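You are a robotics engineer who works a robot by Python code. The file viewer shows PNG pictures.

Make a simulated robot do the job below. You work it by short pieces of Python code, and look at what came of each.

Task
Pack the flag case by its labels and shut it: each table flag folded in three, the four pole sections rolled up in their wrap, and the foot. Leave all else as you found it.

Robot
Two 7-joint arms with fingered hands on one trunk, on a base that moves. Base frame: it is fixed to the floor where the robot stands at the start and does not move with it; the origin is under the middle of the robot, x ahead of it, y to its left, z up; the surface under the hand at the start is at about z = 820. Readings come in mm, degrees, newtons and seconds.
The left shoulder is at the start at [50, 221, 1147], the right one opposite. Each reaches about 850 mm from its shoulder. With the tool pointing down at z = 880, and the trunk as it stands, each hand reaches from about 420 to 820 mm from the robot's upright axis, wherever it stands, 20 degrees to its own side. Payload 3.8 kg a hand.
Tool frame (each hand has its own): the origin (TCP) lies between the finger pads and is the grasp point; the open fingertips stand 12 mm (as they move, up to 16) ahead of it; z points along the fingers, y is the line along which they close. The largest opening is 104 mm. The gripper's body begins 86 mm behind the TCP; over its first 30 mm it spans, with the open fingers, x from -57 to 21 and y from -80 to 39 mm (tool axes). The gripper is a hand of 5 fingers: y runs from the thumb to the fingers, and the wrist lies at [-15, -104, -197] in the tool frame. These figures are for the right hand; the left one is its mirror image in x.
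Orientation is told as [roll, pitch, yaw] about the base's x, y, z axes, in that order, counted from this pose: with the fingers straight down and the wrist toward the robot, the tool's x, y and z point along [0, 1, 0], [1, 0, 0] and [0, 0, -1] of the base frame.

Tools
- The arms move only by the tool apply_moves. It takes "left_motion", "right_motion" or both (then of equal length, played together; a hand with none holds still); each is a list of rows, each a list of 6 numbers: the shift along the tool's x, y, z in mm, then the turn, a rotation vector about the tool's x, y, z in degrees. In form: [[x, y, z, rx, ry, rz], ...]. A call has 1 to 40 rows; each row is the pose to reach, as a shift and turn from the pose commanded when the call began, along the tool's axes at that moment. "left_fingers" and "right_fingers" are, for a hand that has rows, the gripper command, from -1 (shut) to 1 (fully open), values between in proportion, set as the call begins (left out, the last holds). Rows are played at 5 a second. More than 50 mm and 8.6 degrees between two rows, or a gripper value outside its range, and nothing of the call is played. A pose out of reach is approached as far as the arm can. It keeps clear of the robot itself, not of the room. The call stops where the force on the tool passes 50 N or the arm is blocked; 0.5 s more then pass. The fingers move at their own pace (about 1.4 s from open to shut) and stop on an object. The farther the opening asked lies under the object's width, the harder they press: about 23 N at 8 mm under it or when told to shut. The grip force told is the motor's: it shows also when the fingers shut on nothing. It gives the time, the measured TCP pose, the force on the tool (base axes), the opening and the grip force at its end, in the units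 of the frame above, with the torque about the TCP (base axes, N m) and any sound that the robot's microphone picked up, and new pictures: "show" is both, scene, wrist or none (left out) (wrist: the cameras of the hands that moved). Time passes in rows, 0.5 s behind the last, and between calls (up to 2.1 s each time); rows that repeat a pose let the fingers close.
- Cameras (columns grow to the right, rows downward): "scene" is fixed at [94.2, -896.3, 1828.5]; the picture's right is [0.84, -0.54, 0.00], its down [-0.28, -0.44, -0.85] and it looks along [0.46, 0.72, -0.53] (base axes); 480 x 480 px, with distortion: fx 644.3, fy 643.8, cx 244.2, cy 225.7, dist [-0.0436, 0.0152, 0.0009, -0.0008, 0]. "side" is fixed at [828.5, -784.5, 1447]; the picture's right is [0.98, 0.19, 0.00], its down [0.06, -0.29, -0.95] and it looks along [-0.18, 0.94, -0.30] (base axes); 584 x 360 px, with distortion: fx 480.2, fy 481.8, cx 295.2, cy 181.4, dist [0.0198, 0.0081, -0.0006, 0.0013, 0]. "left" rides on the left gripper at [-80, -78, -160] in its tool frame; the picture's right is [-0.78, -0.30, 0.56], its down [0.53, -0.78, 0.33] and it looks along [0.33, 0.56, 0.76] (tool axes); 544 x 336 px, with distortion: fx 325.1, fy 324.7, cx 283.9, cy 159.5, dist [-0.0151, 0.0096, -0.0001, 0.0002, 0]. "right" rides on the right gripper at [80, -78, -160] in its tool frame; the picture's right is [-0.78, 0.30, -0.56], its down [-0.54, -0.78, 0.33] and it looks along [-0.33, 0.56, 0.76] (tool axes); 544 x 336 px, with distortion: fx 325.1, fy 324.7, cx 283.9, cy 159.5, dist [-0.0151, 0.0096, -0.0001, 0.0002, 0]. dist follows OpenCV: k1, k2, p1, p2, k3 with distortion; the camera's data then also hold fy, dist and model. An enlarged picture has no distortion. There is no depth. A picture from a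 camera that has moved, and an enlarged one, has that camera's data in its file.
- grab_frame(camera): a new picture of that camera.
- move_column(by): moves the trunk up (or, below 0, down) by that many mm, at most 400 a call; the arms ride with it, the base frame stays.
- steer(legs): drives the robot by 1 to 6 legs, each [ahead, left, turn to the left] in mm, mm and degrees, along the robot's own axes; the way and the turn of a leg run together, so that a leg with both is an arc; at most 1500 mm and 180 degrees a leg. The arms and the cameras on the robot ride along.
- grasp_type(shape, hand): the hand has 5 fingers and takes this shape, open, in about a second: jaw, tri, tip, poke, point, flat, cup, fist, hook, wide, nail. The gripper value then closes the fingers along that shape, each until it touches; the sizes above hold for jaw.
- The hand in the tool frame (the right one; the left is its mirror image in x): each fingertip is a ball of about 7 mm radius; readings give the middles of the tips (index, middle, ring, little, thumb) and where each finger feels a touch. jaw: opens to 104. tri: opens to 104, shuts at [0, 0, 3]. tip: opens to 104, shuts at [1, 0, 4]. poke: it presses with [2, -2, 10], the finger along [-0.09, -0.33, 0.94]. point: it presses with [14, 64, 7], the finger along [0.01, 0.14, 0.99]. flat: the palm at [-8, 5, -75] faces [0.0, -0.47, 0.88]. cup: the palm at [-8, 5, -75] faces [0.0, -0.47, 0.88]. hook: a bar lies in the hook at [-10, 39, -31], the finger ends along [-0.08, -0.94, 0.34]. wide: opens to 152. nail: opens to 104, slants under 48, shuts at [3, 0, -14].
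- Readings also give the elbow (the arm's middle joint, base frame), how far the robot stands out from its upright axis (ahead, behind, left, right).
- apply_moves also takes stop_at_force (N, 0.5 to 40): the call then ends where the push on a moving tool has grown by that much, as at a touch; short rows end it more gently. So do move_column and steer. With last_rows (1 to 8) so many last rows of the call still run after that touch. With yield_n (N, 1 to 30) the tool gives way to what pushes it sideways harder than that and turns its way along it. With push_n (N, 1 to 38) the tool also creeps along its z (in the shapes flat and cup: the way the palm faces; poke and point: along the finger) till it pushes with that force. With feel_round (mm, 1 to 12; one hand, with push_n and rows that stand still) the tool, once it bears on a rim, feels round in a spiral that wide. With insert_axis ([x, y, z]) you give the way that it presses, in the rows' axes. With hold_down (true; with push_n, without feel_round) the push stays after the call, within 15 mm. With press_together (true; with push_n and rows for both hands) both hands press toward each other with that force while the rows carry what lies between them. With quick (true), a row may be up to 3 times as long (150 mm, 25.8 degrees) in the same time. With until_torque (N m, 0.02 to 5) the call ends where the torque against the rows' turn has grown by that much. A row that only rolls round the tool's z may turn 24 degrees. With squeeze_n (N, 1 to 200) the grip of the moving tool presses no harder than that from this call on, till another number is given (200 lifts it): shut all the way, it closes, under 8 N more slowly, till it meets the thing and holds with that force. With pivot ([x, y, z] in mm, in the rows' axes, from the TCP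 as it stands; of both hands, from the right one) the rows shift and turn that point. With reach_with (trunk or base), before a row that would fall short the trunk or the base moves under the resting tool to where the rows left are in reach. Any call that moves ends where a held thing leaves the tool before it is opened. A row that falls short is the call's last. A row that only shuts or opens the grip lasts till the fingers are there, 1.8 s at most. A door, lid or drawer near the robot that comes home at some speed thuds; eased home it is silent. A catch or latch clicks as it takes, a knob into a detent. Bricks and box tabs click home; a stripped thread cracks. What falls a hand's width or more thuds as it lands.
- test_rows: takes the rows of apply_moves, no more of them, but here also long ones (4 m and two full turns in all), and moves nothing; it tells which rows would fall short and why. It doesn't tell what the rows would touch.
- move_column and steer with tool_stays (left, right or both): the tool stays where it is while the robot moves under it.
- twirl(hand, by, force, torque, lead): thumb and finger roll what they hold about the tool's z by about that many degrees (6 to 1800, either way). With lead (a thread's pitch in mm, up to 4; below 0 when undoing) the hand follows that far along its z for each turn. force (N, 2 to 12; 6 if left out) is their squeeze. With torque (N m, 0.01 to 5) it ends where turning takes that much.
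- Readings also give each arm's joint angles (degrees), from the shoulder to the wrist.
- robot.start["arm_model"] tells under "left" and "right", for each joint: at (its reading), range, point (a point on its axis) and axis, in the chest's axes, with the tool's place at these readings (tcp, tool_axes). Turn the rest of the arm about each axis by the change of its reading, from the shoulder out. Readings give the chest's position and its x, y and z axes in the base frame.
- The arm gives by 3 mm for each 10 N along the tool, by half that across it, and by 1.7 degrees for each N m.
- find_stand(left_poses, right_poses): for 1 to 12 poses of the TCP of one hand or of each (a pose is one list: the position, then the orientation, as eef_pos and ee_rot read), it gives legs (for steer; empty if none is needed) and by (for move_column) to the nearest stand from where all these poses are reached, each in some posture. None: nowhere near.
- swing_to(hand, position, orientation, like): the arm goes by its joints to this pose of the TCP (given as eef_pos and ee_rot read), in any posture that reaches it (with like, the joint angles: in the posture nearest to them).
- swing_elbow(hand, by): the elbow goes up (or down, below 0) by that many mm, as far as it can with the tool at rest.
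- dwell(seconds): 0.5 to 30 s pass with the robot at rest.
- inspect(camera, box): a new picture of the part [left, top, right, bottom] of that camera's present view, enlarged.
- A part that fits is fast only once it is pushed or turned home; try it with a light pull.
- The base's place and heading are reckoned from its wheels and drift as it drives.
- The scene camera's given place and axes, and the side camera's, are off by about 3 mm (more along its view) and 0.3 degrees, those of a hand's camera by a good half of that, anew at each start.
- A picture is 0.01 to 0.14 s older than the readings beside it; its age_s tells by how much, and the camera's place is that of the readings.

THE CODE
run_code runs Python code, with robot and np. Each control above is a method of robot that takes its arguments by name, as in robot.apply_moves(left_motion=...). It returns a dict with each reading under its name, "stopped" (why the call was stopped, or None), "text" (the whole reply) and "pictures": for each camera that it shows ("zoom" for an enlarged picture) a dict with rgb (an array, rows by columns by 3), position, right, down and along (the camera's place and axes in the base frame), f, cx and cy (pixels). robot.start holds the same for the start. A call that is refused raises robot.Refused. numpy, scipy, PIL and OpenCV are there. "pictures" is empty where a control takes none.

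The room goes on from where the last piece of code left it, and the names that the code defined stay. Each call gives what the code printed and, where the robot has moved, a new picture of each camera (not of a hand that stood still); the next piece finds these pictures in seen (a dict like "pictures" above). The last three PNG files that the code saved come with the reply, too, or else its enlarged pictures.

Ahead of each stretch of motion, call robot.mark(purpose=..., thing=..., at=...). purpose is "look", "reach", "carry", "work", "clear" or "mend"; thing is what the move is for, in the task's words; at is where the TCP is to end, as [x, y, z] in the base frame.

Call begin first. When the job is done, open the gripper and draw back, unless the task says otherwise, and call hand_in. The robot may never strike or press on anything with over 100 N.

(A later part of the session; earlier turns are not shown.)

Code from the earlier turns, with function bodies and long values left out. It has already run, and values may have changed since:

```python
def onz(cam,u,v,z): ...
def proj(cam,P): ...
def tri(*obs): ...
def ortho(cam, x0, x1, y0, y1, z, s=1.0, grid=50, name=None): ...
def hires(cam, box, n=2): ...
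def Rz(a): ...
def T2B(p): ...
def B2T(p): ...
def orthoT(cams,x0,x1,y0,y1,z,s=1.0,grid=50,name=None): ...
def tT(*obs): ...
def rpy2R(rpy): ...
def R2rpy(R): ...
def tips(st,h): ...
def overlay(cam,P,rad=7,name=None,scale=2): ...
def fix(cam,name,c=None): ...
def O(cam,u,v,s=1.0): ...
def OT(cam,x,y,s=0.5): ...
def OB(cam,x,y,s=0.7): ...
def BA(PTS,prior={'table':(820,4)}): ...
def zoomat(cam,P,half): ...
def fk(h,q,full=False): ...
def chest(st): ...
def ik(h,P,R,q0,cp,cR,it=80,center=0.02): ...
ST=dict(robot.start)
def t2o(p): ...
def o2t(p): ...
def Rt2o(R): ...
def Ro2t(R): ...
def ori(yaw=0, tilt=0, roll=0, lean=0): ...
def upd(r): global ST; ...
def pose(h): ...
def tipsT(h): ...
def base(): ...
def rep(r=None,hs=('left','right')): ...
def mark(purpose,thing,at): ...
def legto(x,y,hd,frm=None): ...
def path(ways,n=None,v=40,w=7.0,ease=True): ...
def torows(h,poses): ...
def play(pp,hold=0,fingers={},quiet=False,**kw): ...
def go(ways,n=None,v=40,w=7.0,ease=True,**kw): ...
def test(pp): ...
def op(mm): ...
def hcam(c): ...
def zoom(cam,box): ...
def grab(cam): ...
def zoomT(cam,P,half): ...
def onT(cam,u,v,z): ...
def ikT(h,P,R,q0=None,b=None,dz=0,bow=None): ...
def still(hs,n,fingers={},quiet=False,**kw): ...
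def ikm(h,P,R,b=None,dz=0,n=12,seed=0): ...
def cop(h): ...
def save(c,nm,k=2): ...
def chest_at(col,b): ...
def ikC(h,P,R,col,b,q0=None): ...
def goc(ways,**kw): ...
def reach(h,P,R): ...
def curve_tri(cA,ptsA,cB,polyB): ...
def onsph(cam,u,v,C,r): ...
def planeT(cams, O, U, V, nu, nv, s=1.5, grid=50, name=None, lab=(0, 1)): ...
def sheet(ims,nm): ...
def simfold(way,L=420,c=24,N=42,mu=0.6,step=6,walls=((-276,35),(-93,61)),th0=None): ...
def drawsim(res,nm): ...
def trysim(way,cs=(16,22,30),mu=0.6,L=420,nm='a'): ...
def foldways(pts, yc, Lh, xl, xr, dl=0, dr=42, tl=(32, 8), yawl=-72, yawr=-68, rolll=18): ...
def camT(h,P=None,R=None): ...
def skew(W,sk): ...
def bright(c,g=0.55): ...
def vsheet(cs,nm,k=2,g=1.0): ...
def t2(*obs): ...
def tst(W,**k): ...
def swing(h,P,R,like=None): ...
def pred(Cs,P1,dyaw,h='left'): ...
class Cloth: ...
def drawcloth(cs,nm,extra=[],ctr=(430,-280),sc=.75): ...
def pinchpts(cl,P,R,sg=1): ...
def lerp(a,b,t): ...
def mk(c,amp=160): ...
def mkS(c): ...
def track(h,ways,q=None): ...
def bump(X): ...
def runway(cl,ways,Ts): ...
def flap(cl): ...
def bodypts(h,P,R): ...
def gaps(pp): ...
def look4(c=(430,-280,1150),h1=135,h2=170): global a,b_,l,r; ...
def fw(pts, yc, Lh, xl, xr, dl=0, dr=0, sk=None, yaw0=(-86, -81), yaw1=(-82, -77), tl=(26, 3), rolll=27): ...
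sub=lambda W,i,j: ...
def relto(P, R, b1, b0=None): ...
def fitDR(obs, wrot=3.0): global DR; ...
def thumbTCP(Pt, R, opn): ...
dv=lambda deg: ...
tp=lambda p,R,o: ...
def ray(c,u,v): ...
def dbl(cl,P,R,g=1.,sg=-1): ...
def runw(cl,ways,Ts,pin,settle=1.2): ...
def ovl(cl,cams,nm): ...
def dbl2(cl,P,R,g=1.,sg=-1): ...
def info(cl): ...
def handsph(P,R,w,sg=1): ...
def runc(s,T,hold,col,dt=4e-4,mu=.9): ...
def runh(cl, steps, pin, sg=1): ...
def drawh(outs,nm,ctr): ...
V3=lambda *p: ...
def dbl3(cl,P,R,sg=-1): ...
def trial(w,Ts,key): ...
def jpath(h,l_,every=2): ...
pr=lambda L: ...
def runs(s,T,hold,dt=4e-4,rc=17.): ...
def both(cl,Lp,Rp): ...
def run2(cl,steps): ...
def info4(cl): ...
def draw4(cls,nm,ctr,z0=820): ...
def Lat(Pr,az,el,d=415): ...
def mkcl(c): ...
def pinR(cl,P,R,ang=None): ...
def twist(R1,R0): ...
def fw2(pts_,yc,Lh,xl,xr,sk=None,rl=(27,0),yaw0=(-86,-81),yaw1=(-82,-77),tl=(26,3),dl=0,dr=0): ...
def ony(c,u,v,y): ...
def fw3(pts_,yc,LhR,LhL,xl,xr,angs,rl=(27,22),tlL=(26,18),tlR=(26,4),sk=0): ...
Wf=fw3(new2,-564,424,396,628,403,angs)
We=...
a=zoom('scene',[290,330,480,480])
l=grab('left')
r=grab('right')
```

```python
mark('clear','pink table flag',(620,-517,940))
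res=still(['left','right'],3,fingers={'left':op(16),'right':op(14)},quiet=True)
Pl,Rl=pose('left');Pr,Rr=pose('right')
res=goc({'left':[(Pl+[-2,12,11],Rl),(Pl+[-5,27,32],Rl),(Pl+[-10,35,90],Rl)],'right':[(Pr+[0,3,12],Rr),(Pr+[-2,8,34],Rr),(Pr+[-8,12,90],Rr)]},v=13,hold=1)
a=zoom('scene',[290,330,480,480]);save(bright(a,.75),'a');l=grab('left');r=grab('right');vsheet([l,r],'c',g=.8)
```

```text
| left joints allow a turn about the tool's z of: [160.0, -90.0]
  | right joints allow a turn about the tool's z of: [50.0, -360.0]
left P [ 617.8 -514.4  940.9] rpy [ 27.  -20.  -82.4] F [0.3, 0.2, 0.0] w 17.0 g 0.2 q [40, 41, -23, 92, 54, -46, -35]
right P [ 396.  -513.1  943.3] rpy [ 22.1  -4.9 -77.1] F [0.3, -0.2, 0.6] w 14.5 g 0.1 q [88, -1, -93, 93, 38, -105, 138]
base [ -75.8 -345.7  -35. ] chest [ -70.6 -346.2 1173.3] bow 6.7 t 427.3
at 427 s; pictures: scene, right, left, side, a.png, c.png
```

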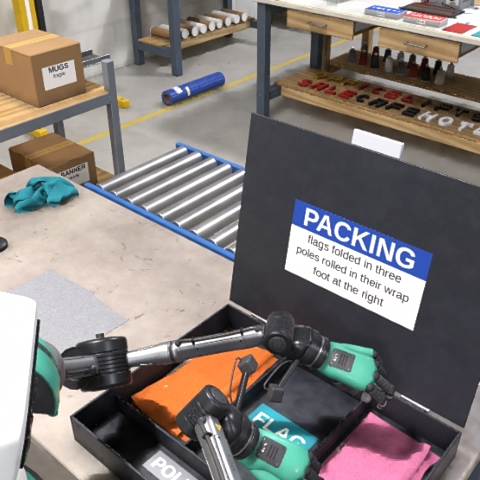

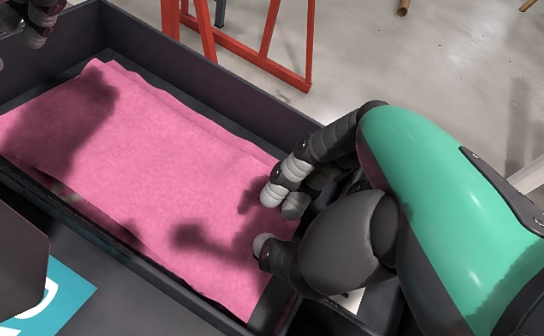

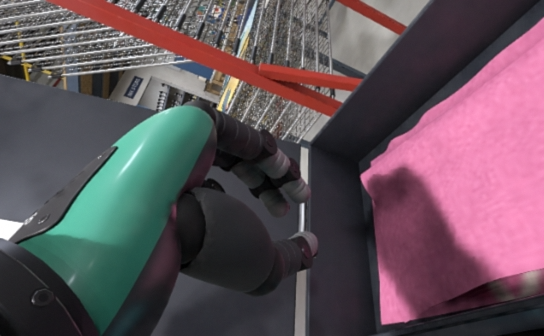

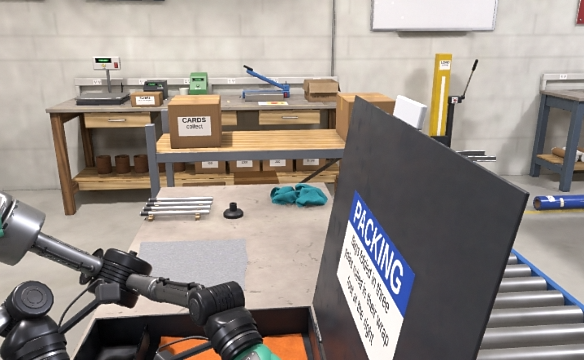

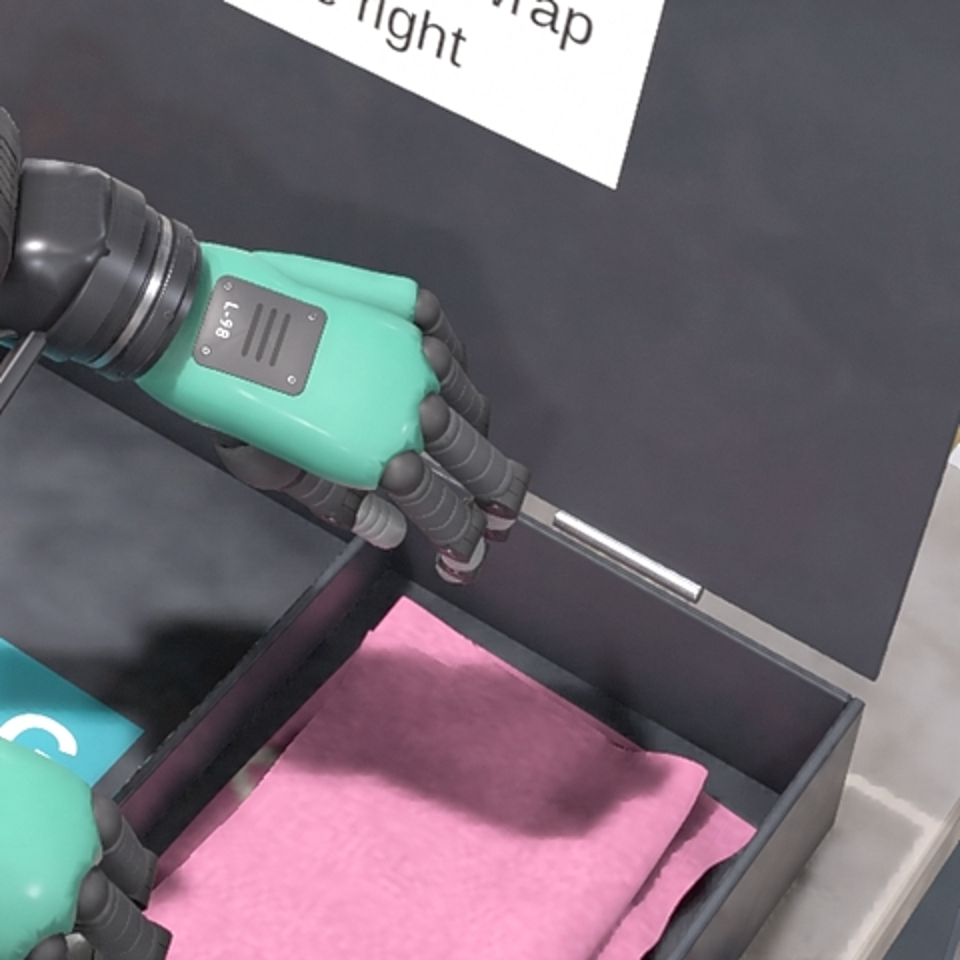

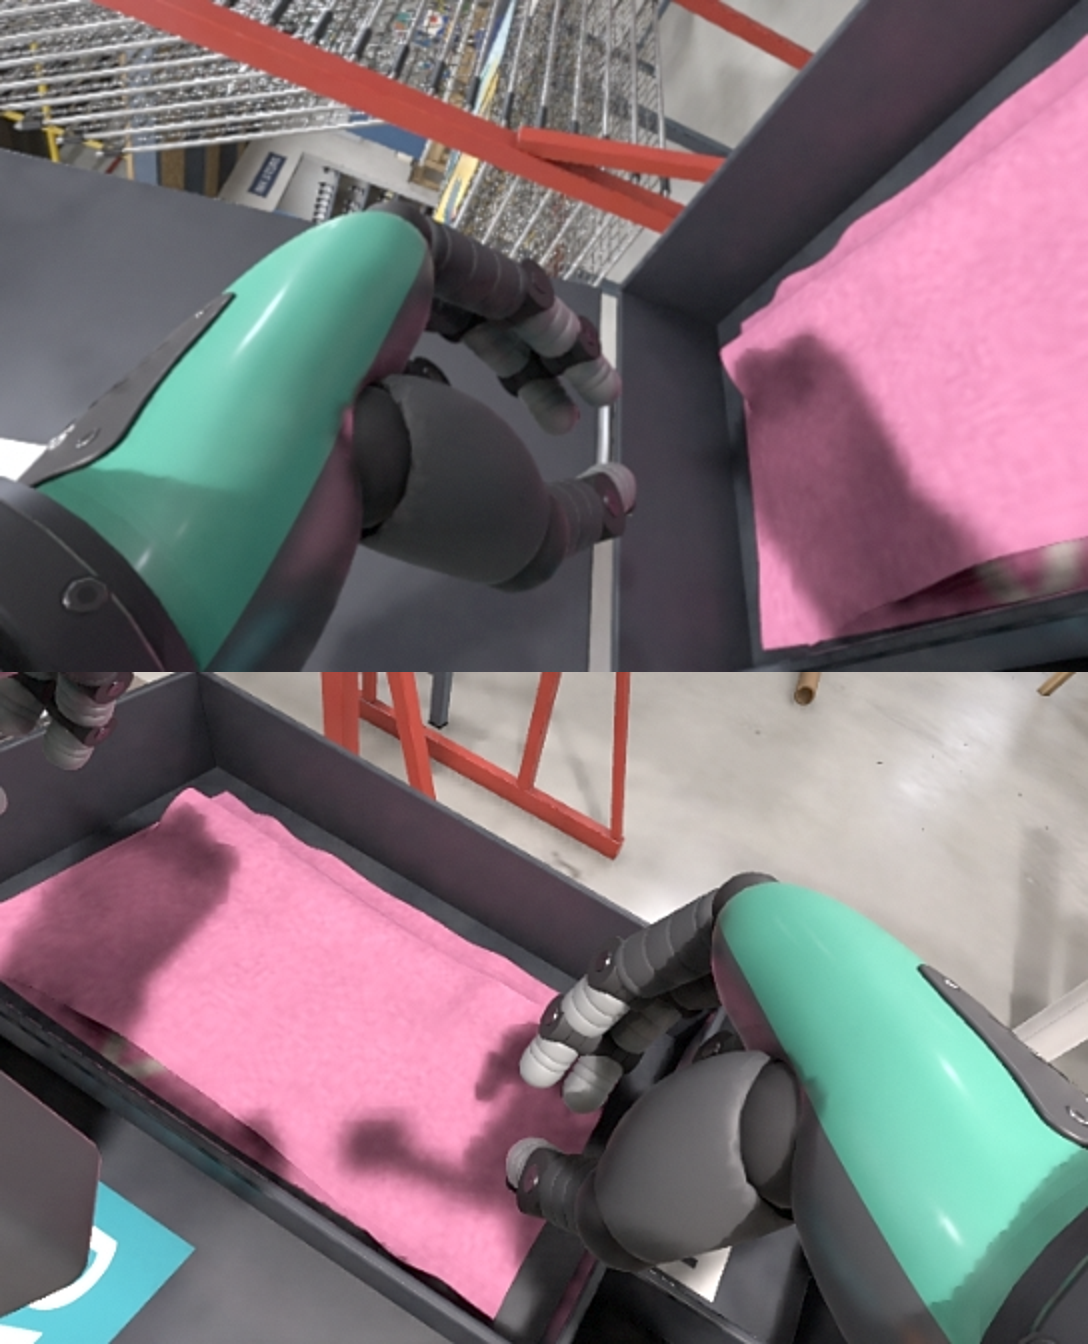

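```python
a=zoom('scene',[0,152,84,236]);save(bright(a,.7),'a')
b_=zoomT('side',(760,810,840),22);save(bright(b_,.7),'b')
print(a['f'],b_['f'])
```

```text
3633.4 3938.4
at 427 s; pictures: a.png, b.png
```

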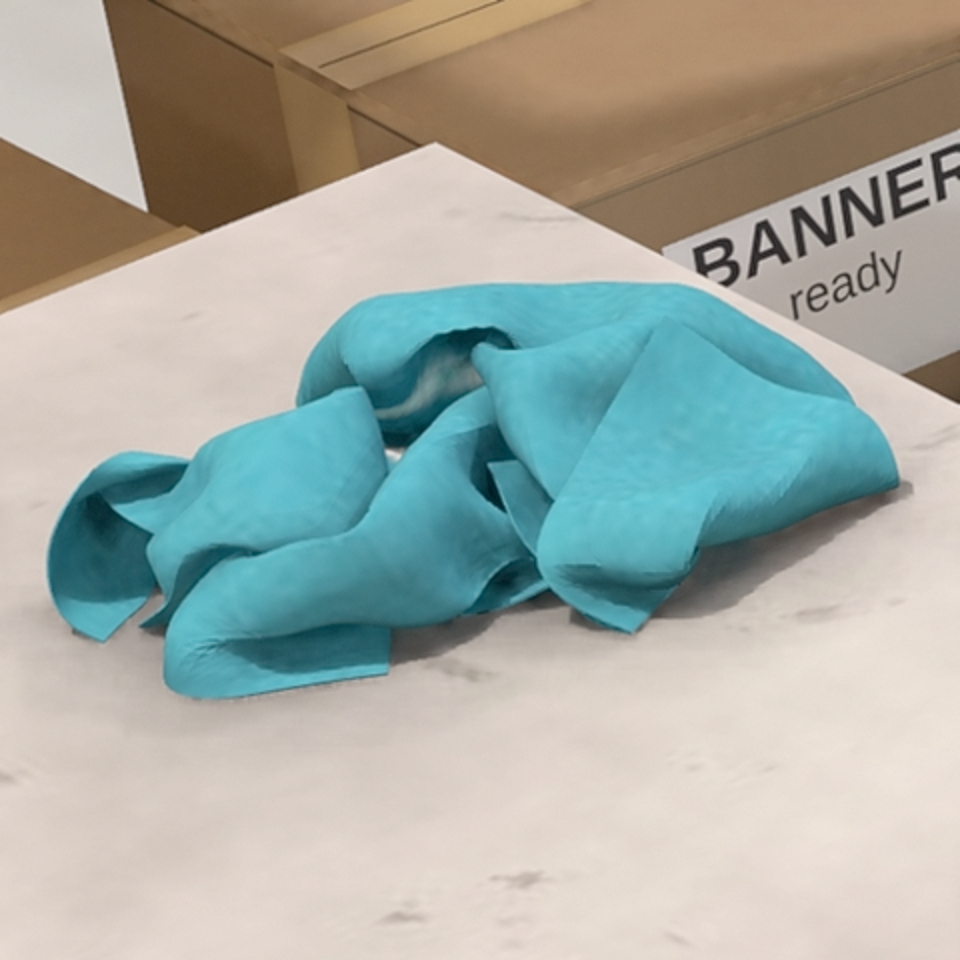

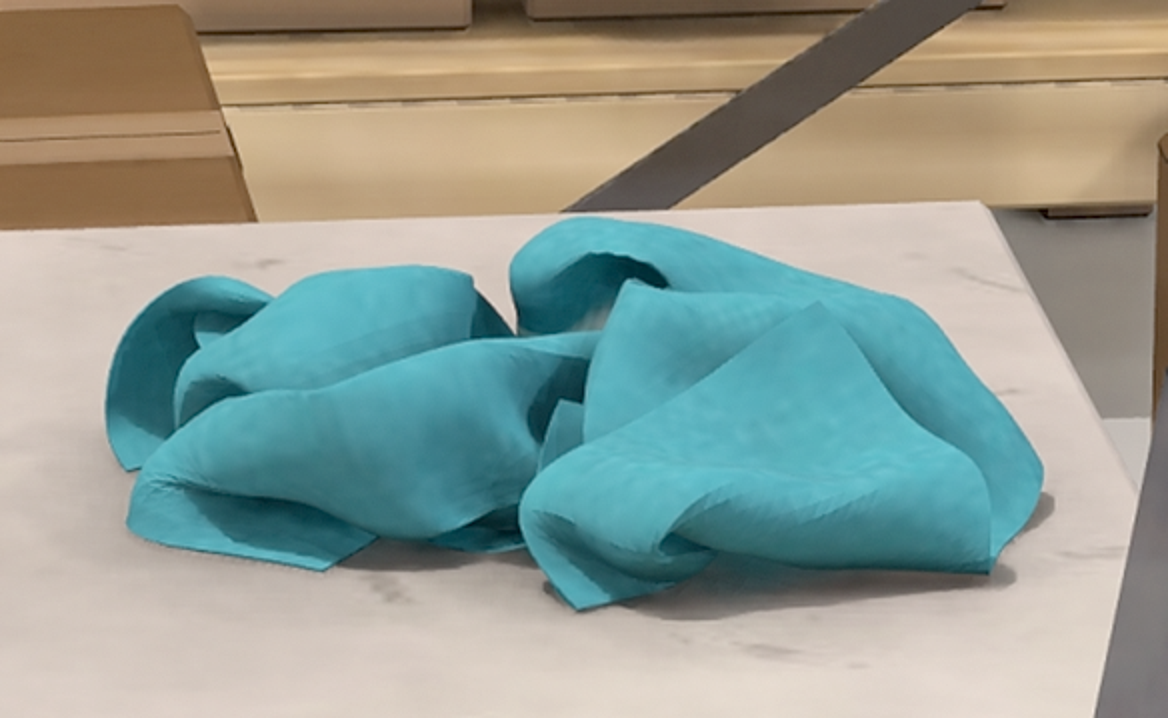

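```python
for nm,pa,pb in [('A',(668,317),(820,301)),('B',(635,632),(578,610)),('C',(388,673),(326,570)),('D',(105,641),(130,471)),('E',(488,463),(560,400)),('F',(898,485),(990,573)),('G',(362,388),(472,275)),('H',(478,345),(630,280))]:
    print(nm,t2((a,*pa),(b_,*pb)))
print('A-left',[p.round().tolist() for p,e in curve_tri(a,[(640,365),(600,425),(565,485),(545,525),(537,560),(550,590),(590,615)],b_,[(820,301),(760,340),(690,390),(620,428),(560,456),(528,490),(519,520),(535,555),(578,610)])])
print('A-right',[p.round().tolist() for p,e in curve_tri(a,[(700,338),(740,365),(790,390),(850,403),(880,430),(893,460)],b_,[(820,301),(860,355),(900,405),(940,437),(975,462),(988,490),(990,573)])])
print('C-left',[p.round().tolist() for p,e in curve_tri(a,[(330,682),(270,692),(210,699),(175,690),(164,660),(175,620),(200,578),(225,560)],b_,[(326,570),(250,557),(170,545),(128,528),(135,490),(150,462),(185,425),(230,398)])])
print('D-left',[p.round().tolist() for p,e in curve_tri(a,[(70,622),(50,590),(48,545),(68,500),(100,465),(130,452)],b_,[(130,471),(112,445),(106,400),(115,350),(145,308),(190,280),(225,277)])])
z=zoom('scene',[35,170,85,220]);save(bright(z,.7),'a');z2=zoomT('side',(790,750,840),11);save(bright(z2,.7),'b')
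```

```text
A (array([808.9, 755.1, 873.5]), [0.0, 0.0])
B (array([746.2, 694.5, 821.4]), [0.4, 0.4])
C (array([691. , 730. , 819.6]), [0.0, 0.0])
D (array([649. , 802.7, 820.1]), [0.2, 0.2])
E (array([748.5, 759.8, 849.7]), [0.4, 0.4])
F (array([842.7, 706. , 822.9]), [0.4, 0.4])
G (array([729.8, 785.9, 872.2]), [0.1, 0.1])
H (array([767.8, 787.7, 869.5]), [0.2, 0.2])
A-left [[794.0, 749.0, 866.0], [777.0, 746.0, 855.0], [757.0, 735.0, 849.0], [743.0, 726.0, 845.0], [737.0, 722.0, 839.0], [736.0, 718.0, 831.0], [742.0, 708.0, 824.0]]
A-right [[814.0, 749.0, 867.0], [822.0, 744.0, 857.0], [834.0, 739.0, 846.0], [836.0, 713.0, 850.0], [842.0, 710.0, 840.0], [842.0, 705.0, 832.0]]
C-left [[677.0, 737.0, 820.0], [664.0, 745.0, 820.0], [646.0, 744.0, 826.0], [659.0, 789.0, 805.0], [690.0, 854.0, 776.0], [655.0, 772.0, 836.0], [666.0, 774.0, 844.0], [671.0, 768.0, 849.0]]
D-left [[645.0, 812.0, 825.0], [644.0, 817.0, 833.0], [647.0, 818.0, 846.0], [655.0, 818.0, 857.0], [666.0, 818.0, 863.0], [673.0, 813.0, 865.0]]
at 427 s; pictures: a.png, b.png
```

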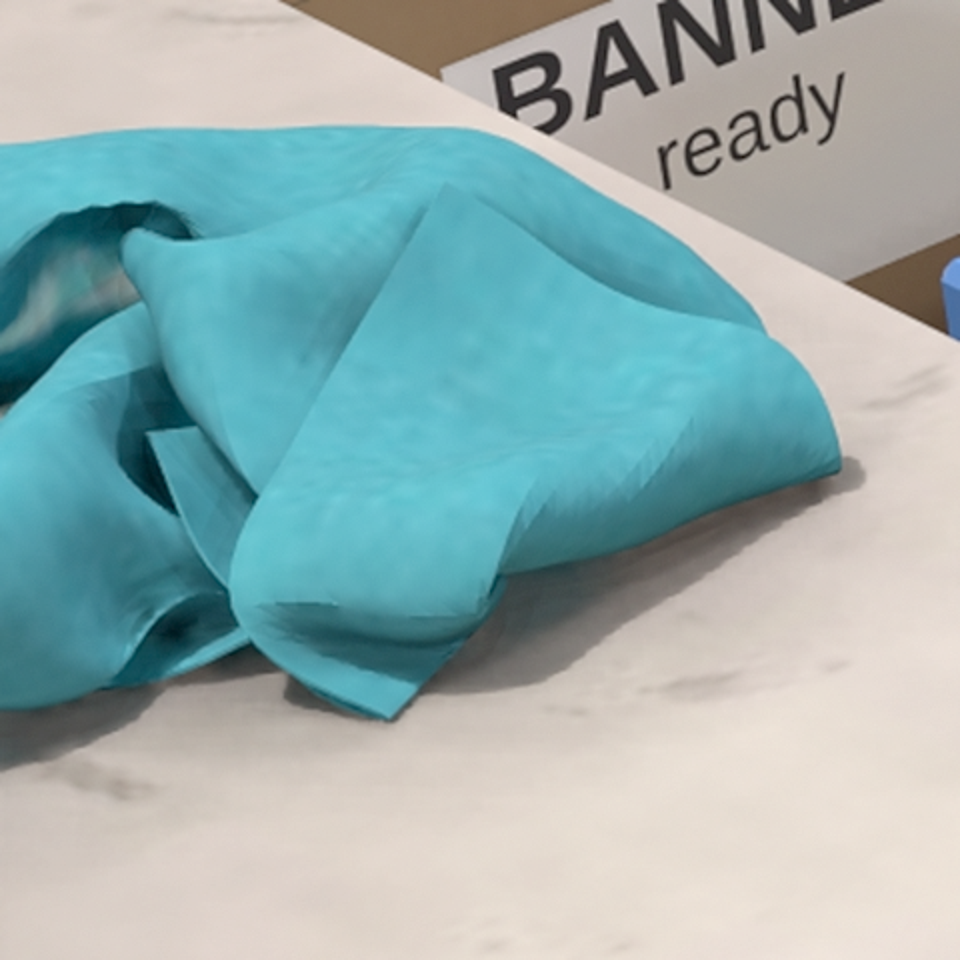

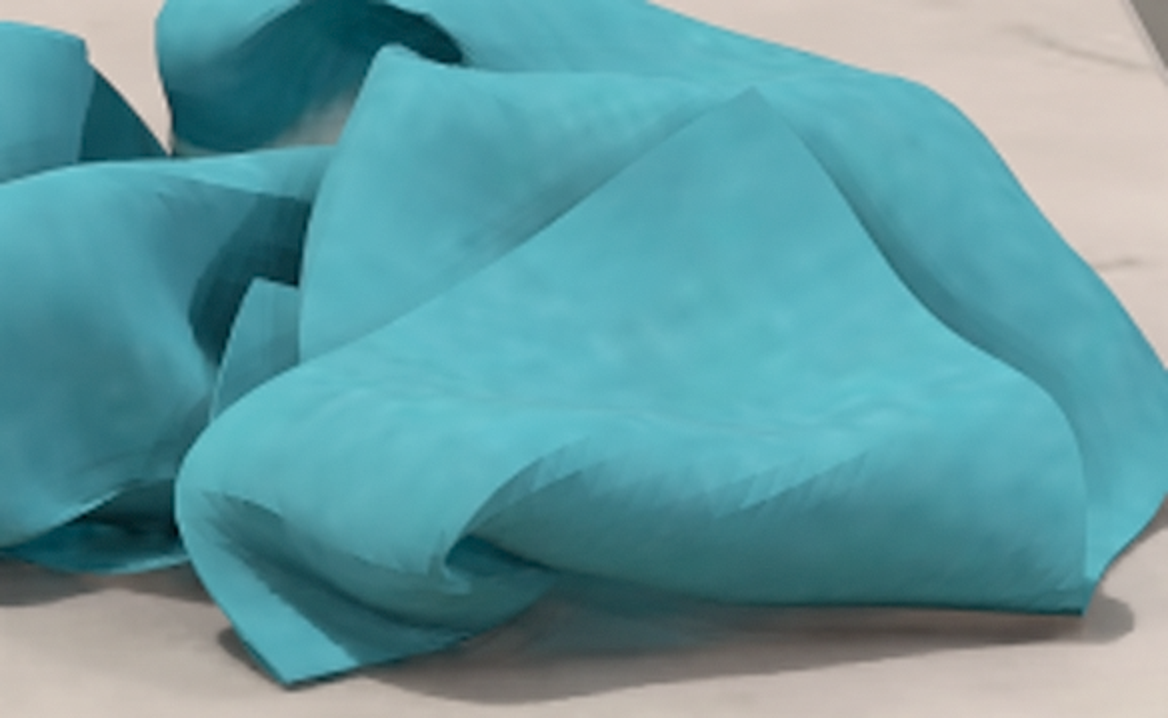

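```python
a=zoomT('scene',V3(760,810,845),50); b_=zoomT('side',V3(760,810,845),55)
save(a,'a'); save(b_,'b'); c=grab('scene'); save(c,'c')
```

```text
at 427 s; pictures: a.png, b.png, c.png
```

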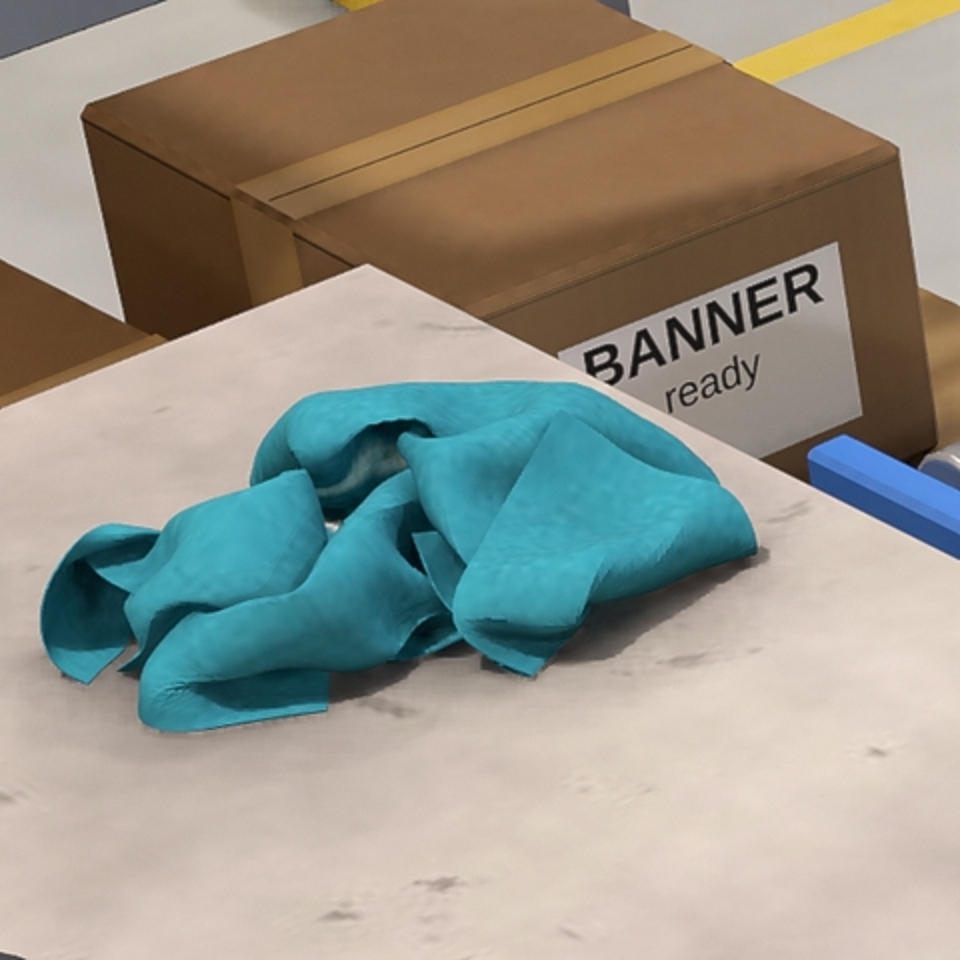

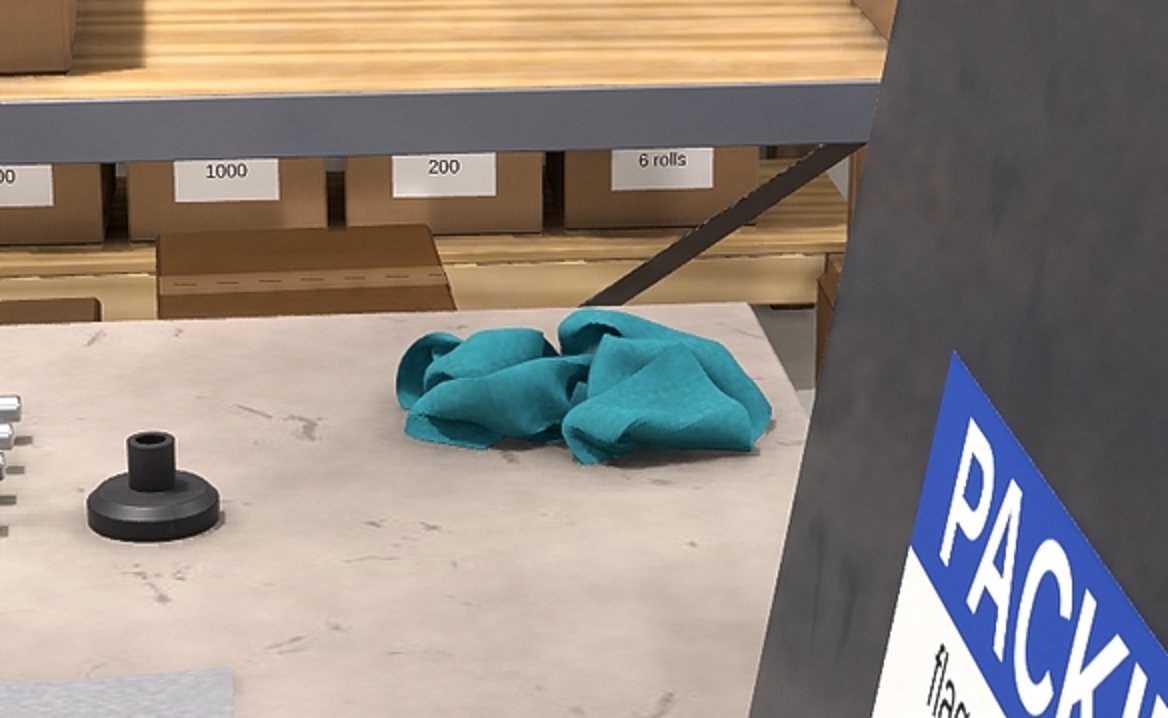

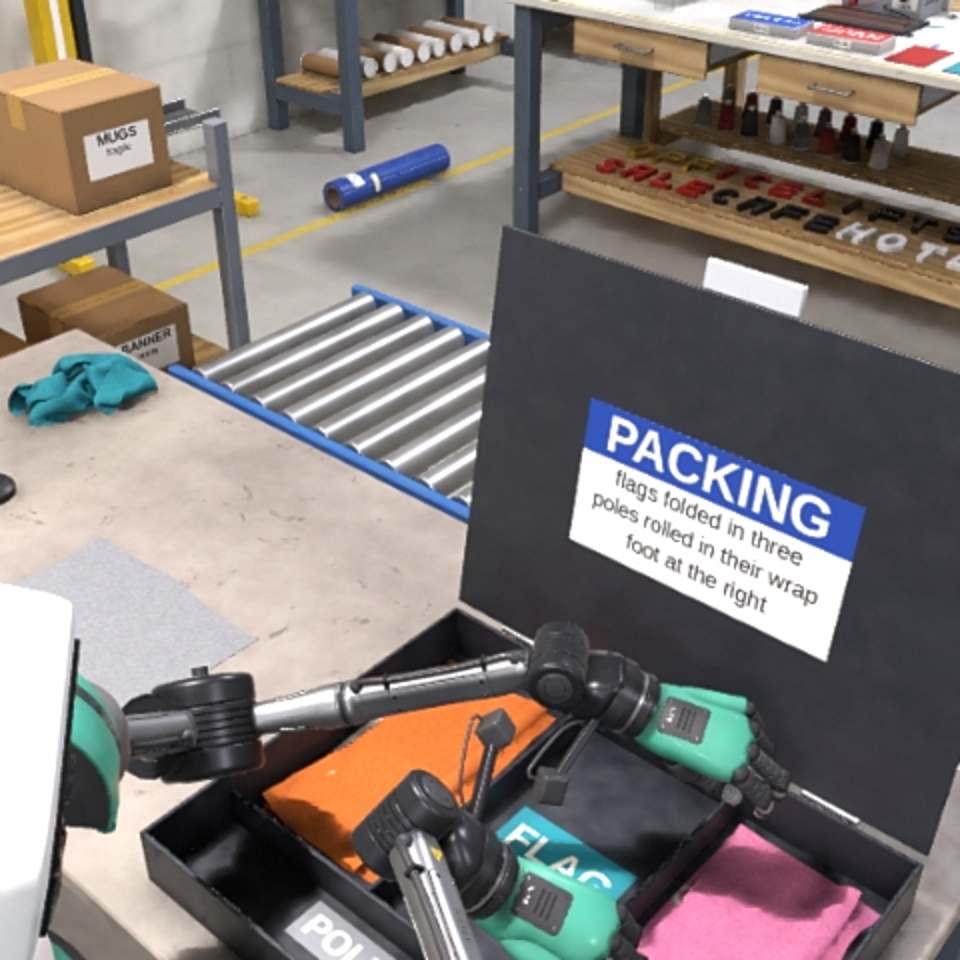

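```python
a=grab('scene'); b_=grab('side'); save(a,'a'); save(b_,'b')
c=zoom('side',[100,60,400,245]); save(c,'c')
print([l for l in ST['text'].split('\n') if 'stands' in l or 'trunk' in l])
print(B2T(a['position']),B2T(b_['position']))
```

```text
['trunk travel left (down, up): [-245.0, 211.0]', 'stands out: [697.0, 372.0, 480.0, 335.0]']
[-161.9 -885.5 1828.8] [ 576.5 -981.6 1446.2]
at 427 s; pictures: a.png, b.png, c.png
```

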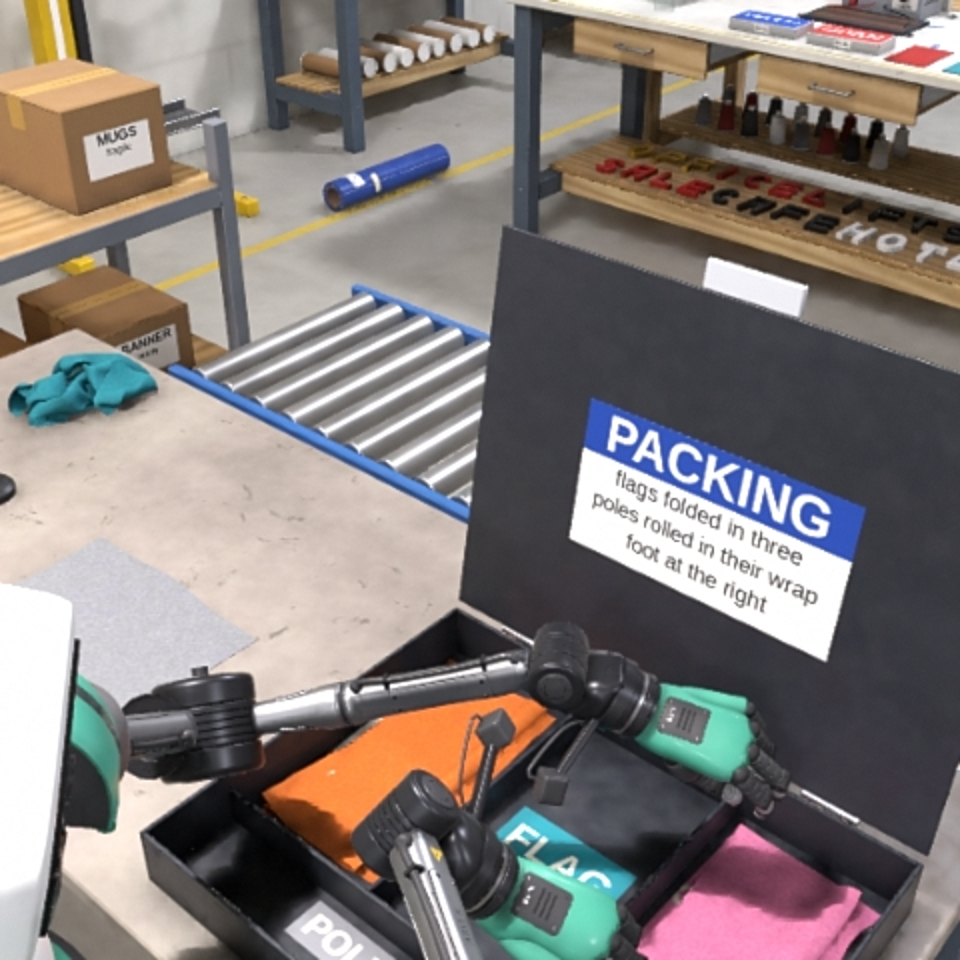

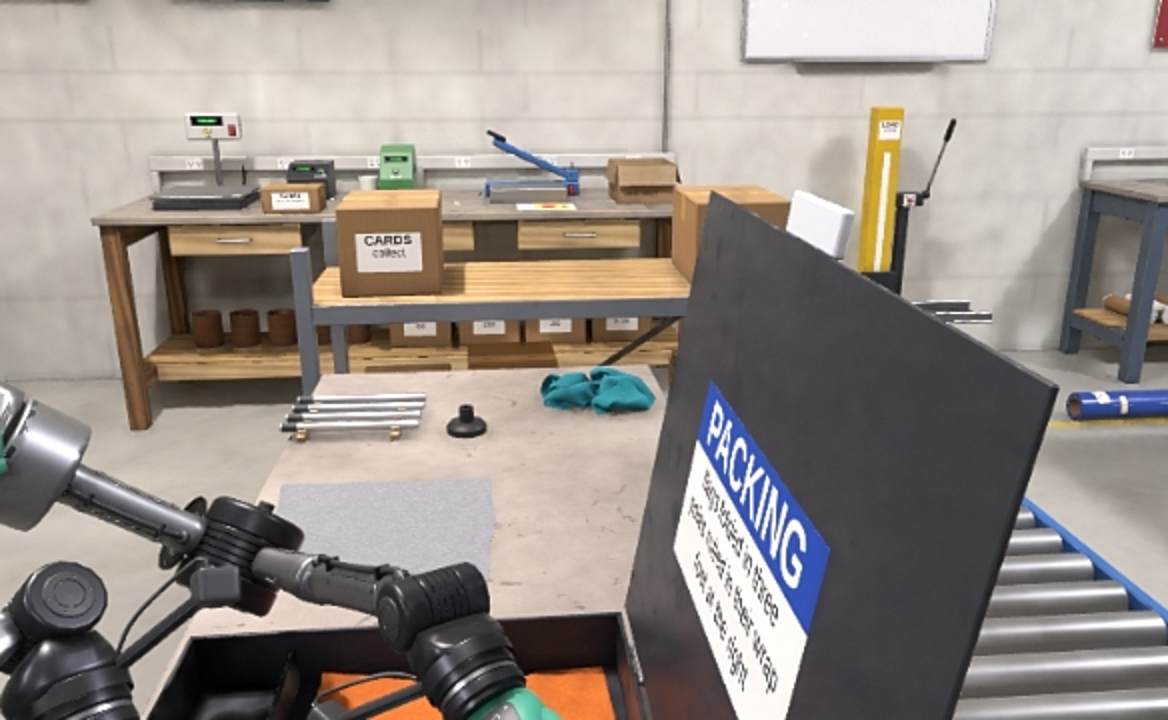

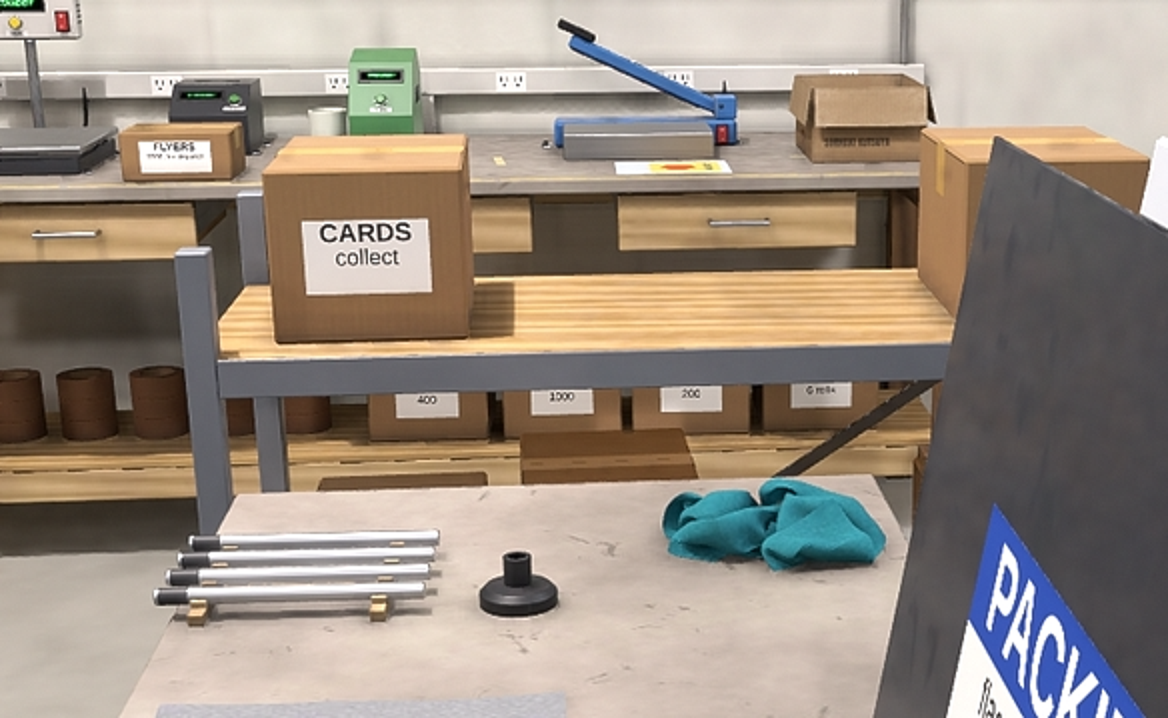

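```python
print(curve_tri(a,[(2,256),(20,250),(50,240)],b_,[(315,307),(688,299),(900,294)]))
for y in (1100,1200,1300): print(y,ony(b_,315,307,y).round(),ony(b_,688,299,y).round(),ony(a,2,256,y).round(),ony(a,212,188,y).round())
A=V3(809,755,873.5);e1=V3(-32,-9,-18.5);e1/=np.linalg.norm(e1);e2=V3(13,-11,-16.5);e2/=np.linalg.norm(e2)
G0=A+24*e1+22*e2;print(G0)
for bb in [(-75,620,-35),(-75,690,-35),(-60,690,-25)]:
  for col in (18,-50):
    for o in [(-60,30,20),(-75,30,25),(-85,28,30)]:
        print(bb,col,o,ikC('left',G0,ori(*o),col,bb))
```

```text
[(array([ 842., 1132.,  933.]), 1.1), (array([ 888., 1150.,  927.]), 1.0), (array([ 956., 1161.,  923.]), 2.4)]
1100 [ 166. 1100.  940.] [ 990. 1100.  940.] [ 827. 1100.  948.] [1282. 1100.  942.]
1200 [ 147. 1200.  916.] [1010. 1200.  915.] [ 876. 1200.  904.] [1355. 1200.  897.]
1300 [ 127. 1300.  891.] [1029. 1300.  891.] [ 926. 1300.  860.] [1427. 1300.  853.]
[800.9 739.1 846.5]
(-75, 620, -35) 18 (-60, 30, 20) ([52, 41, 9, 26, 90, -48, -101], 0.0, 0.0, array([ 343.,  834., 1033.]), array([662., 873., 959.]))
(-75, 620, -35) 18 (-75, 30, 25) ([56, 43, -1, 19, 103, -61, -115], 36.0, 2.3, array([ 352.,  835., 1051.]), array([665., 882., 960.]))
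(-75, 620, -35) 18 (-85, 28, 30) ([56, 44, -3, 21, 105, -67, -121], 55.2, 3.3, array([ 351.,  839., 1052.]), array([666., 885., 966.]))
(-75, 620, -35) -50 (-60, 30, 20) ([40, 49, 8, 55, 90, -48, -76], 0.0, 0.0, array([333., 877., 939.]), array([662., 873., 959.]))
(-75, 620, -35) -50 (-75, 30, 25) ([54, 47, 9, 37, 93, -63, -99], 0.0, 0.0, array([360., 852., 966.]), array([686., 898., 955.]))
(-75, 620, -35) -50 (-85, 28, 30) ([72, 48, 3, 15, 91, -71, -118], 0.0, 0.0, array([ 386.,  832., 1018.]), array([700., 907., 955.]))
(-75, 690, -35) 18 (-60, 30, 20) ([50, 36, 3, 34, 88, -41, -92], 0.0, 0.0, array([ 338.,  884., 1017.]), array([662., 873., 959.]))
(-75, 690, -35) 18 (-75, 30, 25) ([65, 37, -2, 9, 98, -55, -119], 19.7, 1.1, array([ 366.,  865., 1072.]), array([673., 889., 957.]))
(-75, 690, -35) 18 (-85, 28, 30) ([60, 38, -4, 19, 101, -61, -120], 41.4, 2.4, array([ 357.,  876., 1052.]), array([673., 891., 962.]))
(-75, 690, -35) -50 (-60, 30, 20) ([43, 47, -1, 59, 85, -41, -67], 0.0, 0.0, array([338., 931., 935.]), array([662., 873., 959.]))
(-75, 690, -35) -50 (-75, 30, 25) ([53, 43, 4, 45, 91, -56, -92], 0.0, 0.0, array([357., 904., 949.]), array([686., 898., 955.]))
(-75, 690, -35) -50 (-85, 28, 30) ([60, 43, 3, 34, 92, -63, -105], 0.0, 0.0, array([372., 891., 971.]), array([700., 907., 955.]))
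(-60, 690, -25) 18 (-60, 30, 20) ([69, 25, -10, 11, 96, -40, -107], 0.2, 0.0, array([ 351.,  872., 1069.]), array([662., 873., 959.]))
(-60, 690, -25) 18 (-75, 30, 25) ([74, 24, -8, 2, 97, -54, -122], 41.2, 2.2, array([ 358.,  868., 1091.]), array([660., 879., 959.]))
(-60, 690, -25) 18 (-85, 28, 30) ([71, 26, -11, 7, 100, -59, -125], 53.9, 2.5, array([ 354.,  874., 1079.]), array([662., 885., 963.]))
(-60, 690, -25) -50 (-60, 30, 20) ([56, 36, -12, 55, 80, -41, -67], 0.0, 0.0, array([338., 932., 937.]), array([662., 873., 959.]))
(-60, 690, -25) -50 (-75, 30, 25) ([64, 32, -6, 39, 88, -54, -93], 0.0, 0.0, array([357., 909., 960.]), array([686., 898., 955.]))
(-60, 690, -25) -50 (-85, 28, 30) ([73, 31, -6, 24, 89, -62, -109], 0.0, 0.0, array([373., 894., 993.]), array([700., 907., 955.]))
at 427 s; pictures: none, as the robot has not moved
```

```python
def pcam(h,P,R,X):
    s=-1 if h=='left' else 1
    c=np.array(P,float)+R@V3(80*s,-78,-160);rt=R@V3(-.78,.30*s,-.56*s);dn=R@V3(-.54*s,-.78,.33);al=R@V3(-.33*s,.56,.76)
    d=np.atleast_2d(X)-c
    return (np.c_[283.9+325*(d@rt)/(d@al),159.5+325*(d@dn)/(d@al)]).round().astype(int).tolist(),c.round()
X=np.array([A,(649,803,820),(691,730,820),(843,706,823),(800,930,840)])
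bT=(-75,630,-35)
for P_,o in [((625,800,1040),(-35,5,15)),((625,800,1040),(-45,10,20)),((625,800,965),(-45,10,20)),((625,790,1000),(-35,0,20)),((720,790,950),(-55,20,20))]:
    print(P_,o,pcam('left',P_,ori(*o),X),ikC('left',P_,ori(*o),18,bT)[:3])
W={'left':[(V3(612,-400,1010),ori(-65,14,23)),relto((615,790,1030),ori(-38,4,18),bT)],'right':[(V3(394,-515,1010),ori(-70,10,18)),(V3(385,-525,1060),ori(-55,20,10))]}
print(W['left'][-1][0],tst(W),track('left',W['left']),track('right',W['right']))
```

```text
(625, 800, 1040) (-35, 5, 15) ([[320, 147], [434, 241], [426, 165], [341, 120], [295, 271]], array([ 484.,  754., 1167.])) ([-5, 72, 35, 105, 61, -74, 0], 0.0, 0.0)
(625, 800, 1040) (-45, 10, 20) ([[331, 173], [460, 253], [440, 176], [351, 147], [320, 307]], array([ 464.,  778., 1148.])) ([-8, 65, 40, 109, 62, -69, -14], 0.0, 0.0)
(625, 800, 965) (-45, 10, 20) ([[285, 159], [412, 244], [395, 159], [312, 132], [273, 305]], array([ 464.,  778., 1073.])) ([-12, 58, 36, 109, 56, -61, -16], 0.0, 0.0)
(625, 790, 1000) (-35, 0, 20) ([[293, 132], [415, 224], [403, 142], [316, 99], [280, 261]], array([ 487.,  728., 1123.])) ([-4, 76, 24, 106, 56, -72, 4], 0.0, 0.0)
(720, 790, 950) (-55, 20, 20) ([[325, 204], [550, 326], [488, 197], [355, 177], [307, 423]], array([ 547.,  810., 1039.])) ([8, 66, 13, 81, 83, -42, -45], 0.0, 0.0)
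[ 614.3 -185.9 1030. ] every row is in reach ([37, 108, -34, 109, 78, -45, 12], 0, array([ 237.,   54., 1245.])) ([119, 1, -101, 102, 56, -96, 122], 0, array([  72., -686., 1276.]))
at 427 s; pictures: scene, side
```

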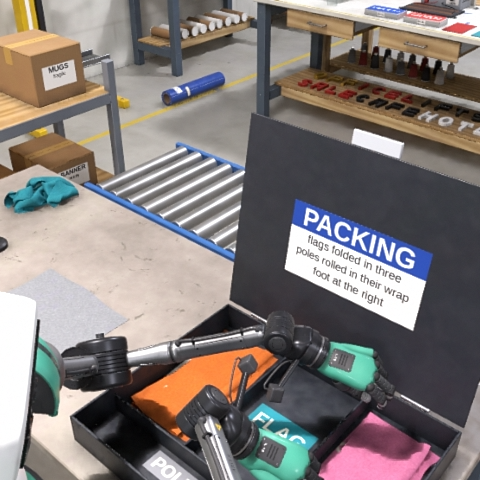

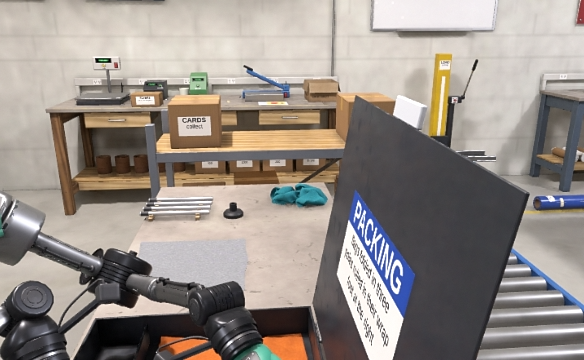

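```python
bT=(-75,625,-35)
mark('reach','teal flag',(801,739,847))
W={'left':[(V3(614,-420,1005),ori(-68,15,24)),relto((625,745,1030),ori(-42,8,20),bT)],'right':[(V3(394,-515,1005),ori(-72,8,19)),(V3(388,-522,1055),ori(-62,16,14))]}
r_=goc(W,fingers={'left':op(40),'right':op(40)})
if r_ and not r_['stopped']:
    r_=upd(robot.steer(legs=[legto(*bT)]));rep(r_)
    l=grab('left');save(l,'c');print(ST['left_elbow'] if 'left_elbow' in ST else [k for k in ST])
```

```text
| left joints allow a turn about the tool's z of: [170.0, -190.0]
  | right joints allow a turn about the tool's z of: [60.0, -260.0]
left P [ 622.6 -224.1 1029.2] rpy [ 19.7  -8.1 -41.9] F [-0.3, -0.9, 0.8] w 39.7 g 0.0 q [9, 65, 21, 111, 52, -74, -3]
right P [ 388.2 -521.7 1054.7] rpy [ 14.  -15.7 -61.7] F [0.6, -1.4, -0.2] w 38.8 g 0.1 q [105, 1, -90, 99, 46, -106, 120]
base [ -75.8 -345.8  -35. ] chest [ -70.5 -346.1 1172.8] bow 6.8 t 429.8
left P [ 625.9  755.3 1029. ] rpy [ 20.   -8.1 -41.2] F [0.6, -0.2, 0.1] w 39.7 g 0.0 q [9, 65, 21, 111, 52, -74, -3]
right P [ 394.6  456.6 1053.9] rpy [ 14.  -15.7 -61.1] F [0.0, 0.5, -0.9] w 38.8 g 0.0 q [105, 1, -90, 99, 46, -106, 120]
base [-68.2 627.5 -34.2] chest [ -64.9  626.5 1172.9] bow 6.8 t 437.0
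[-25.6, 1029.9, 1054.1]
at 437 s; pictures: scene, right, left, side, c.png
```

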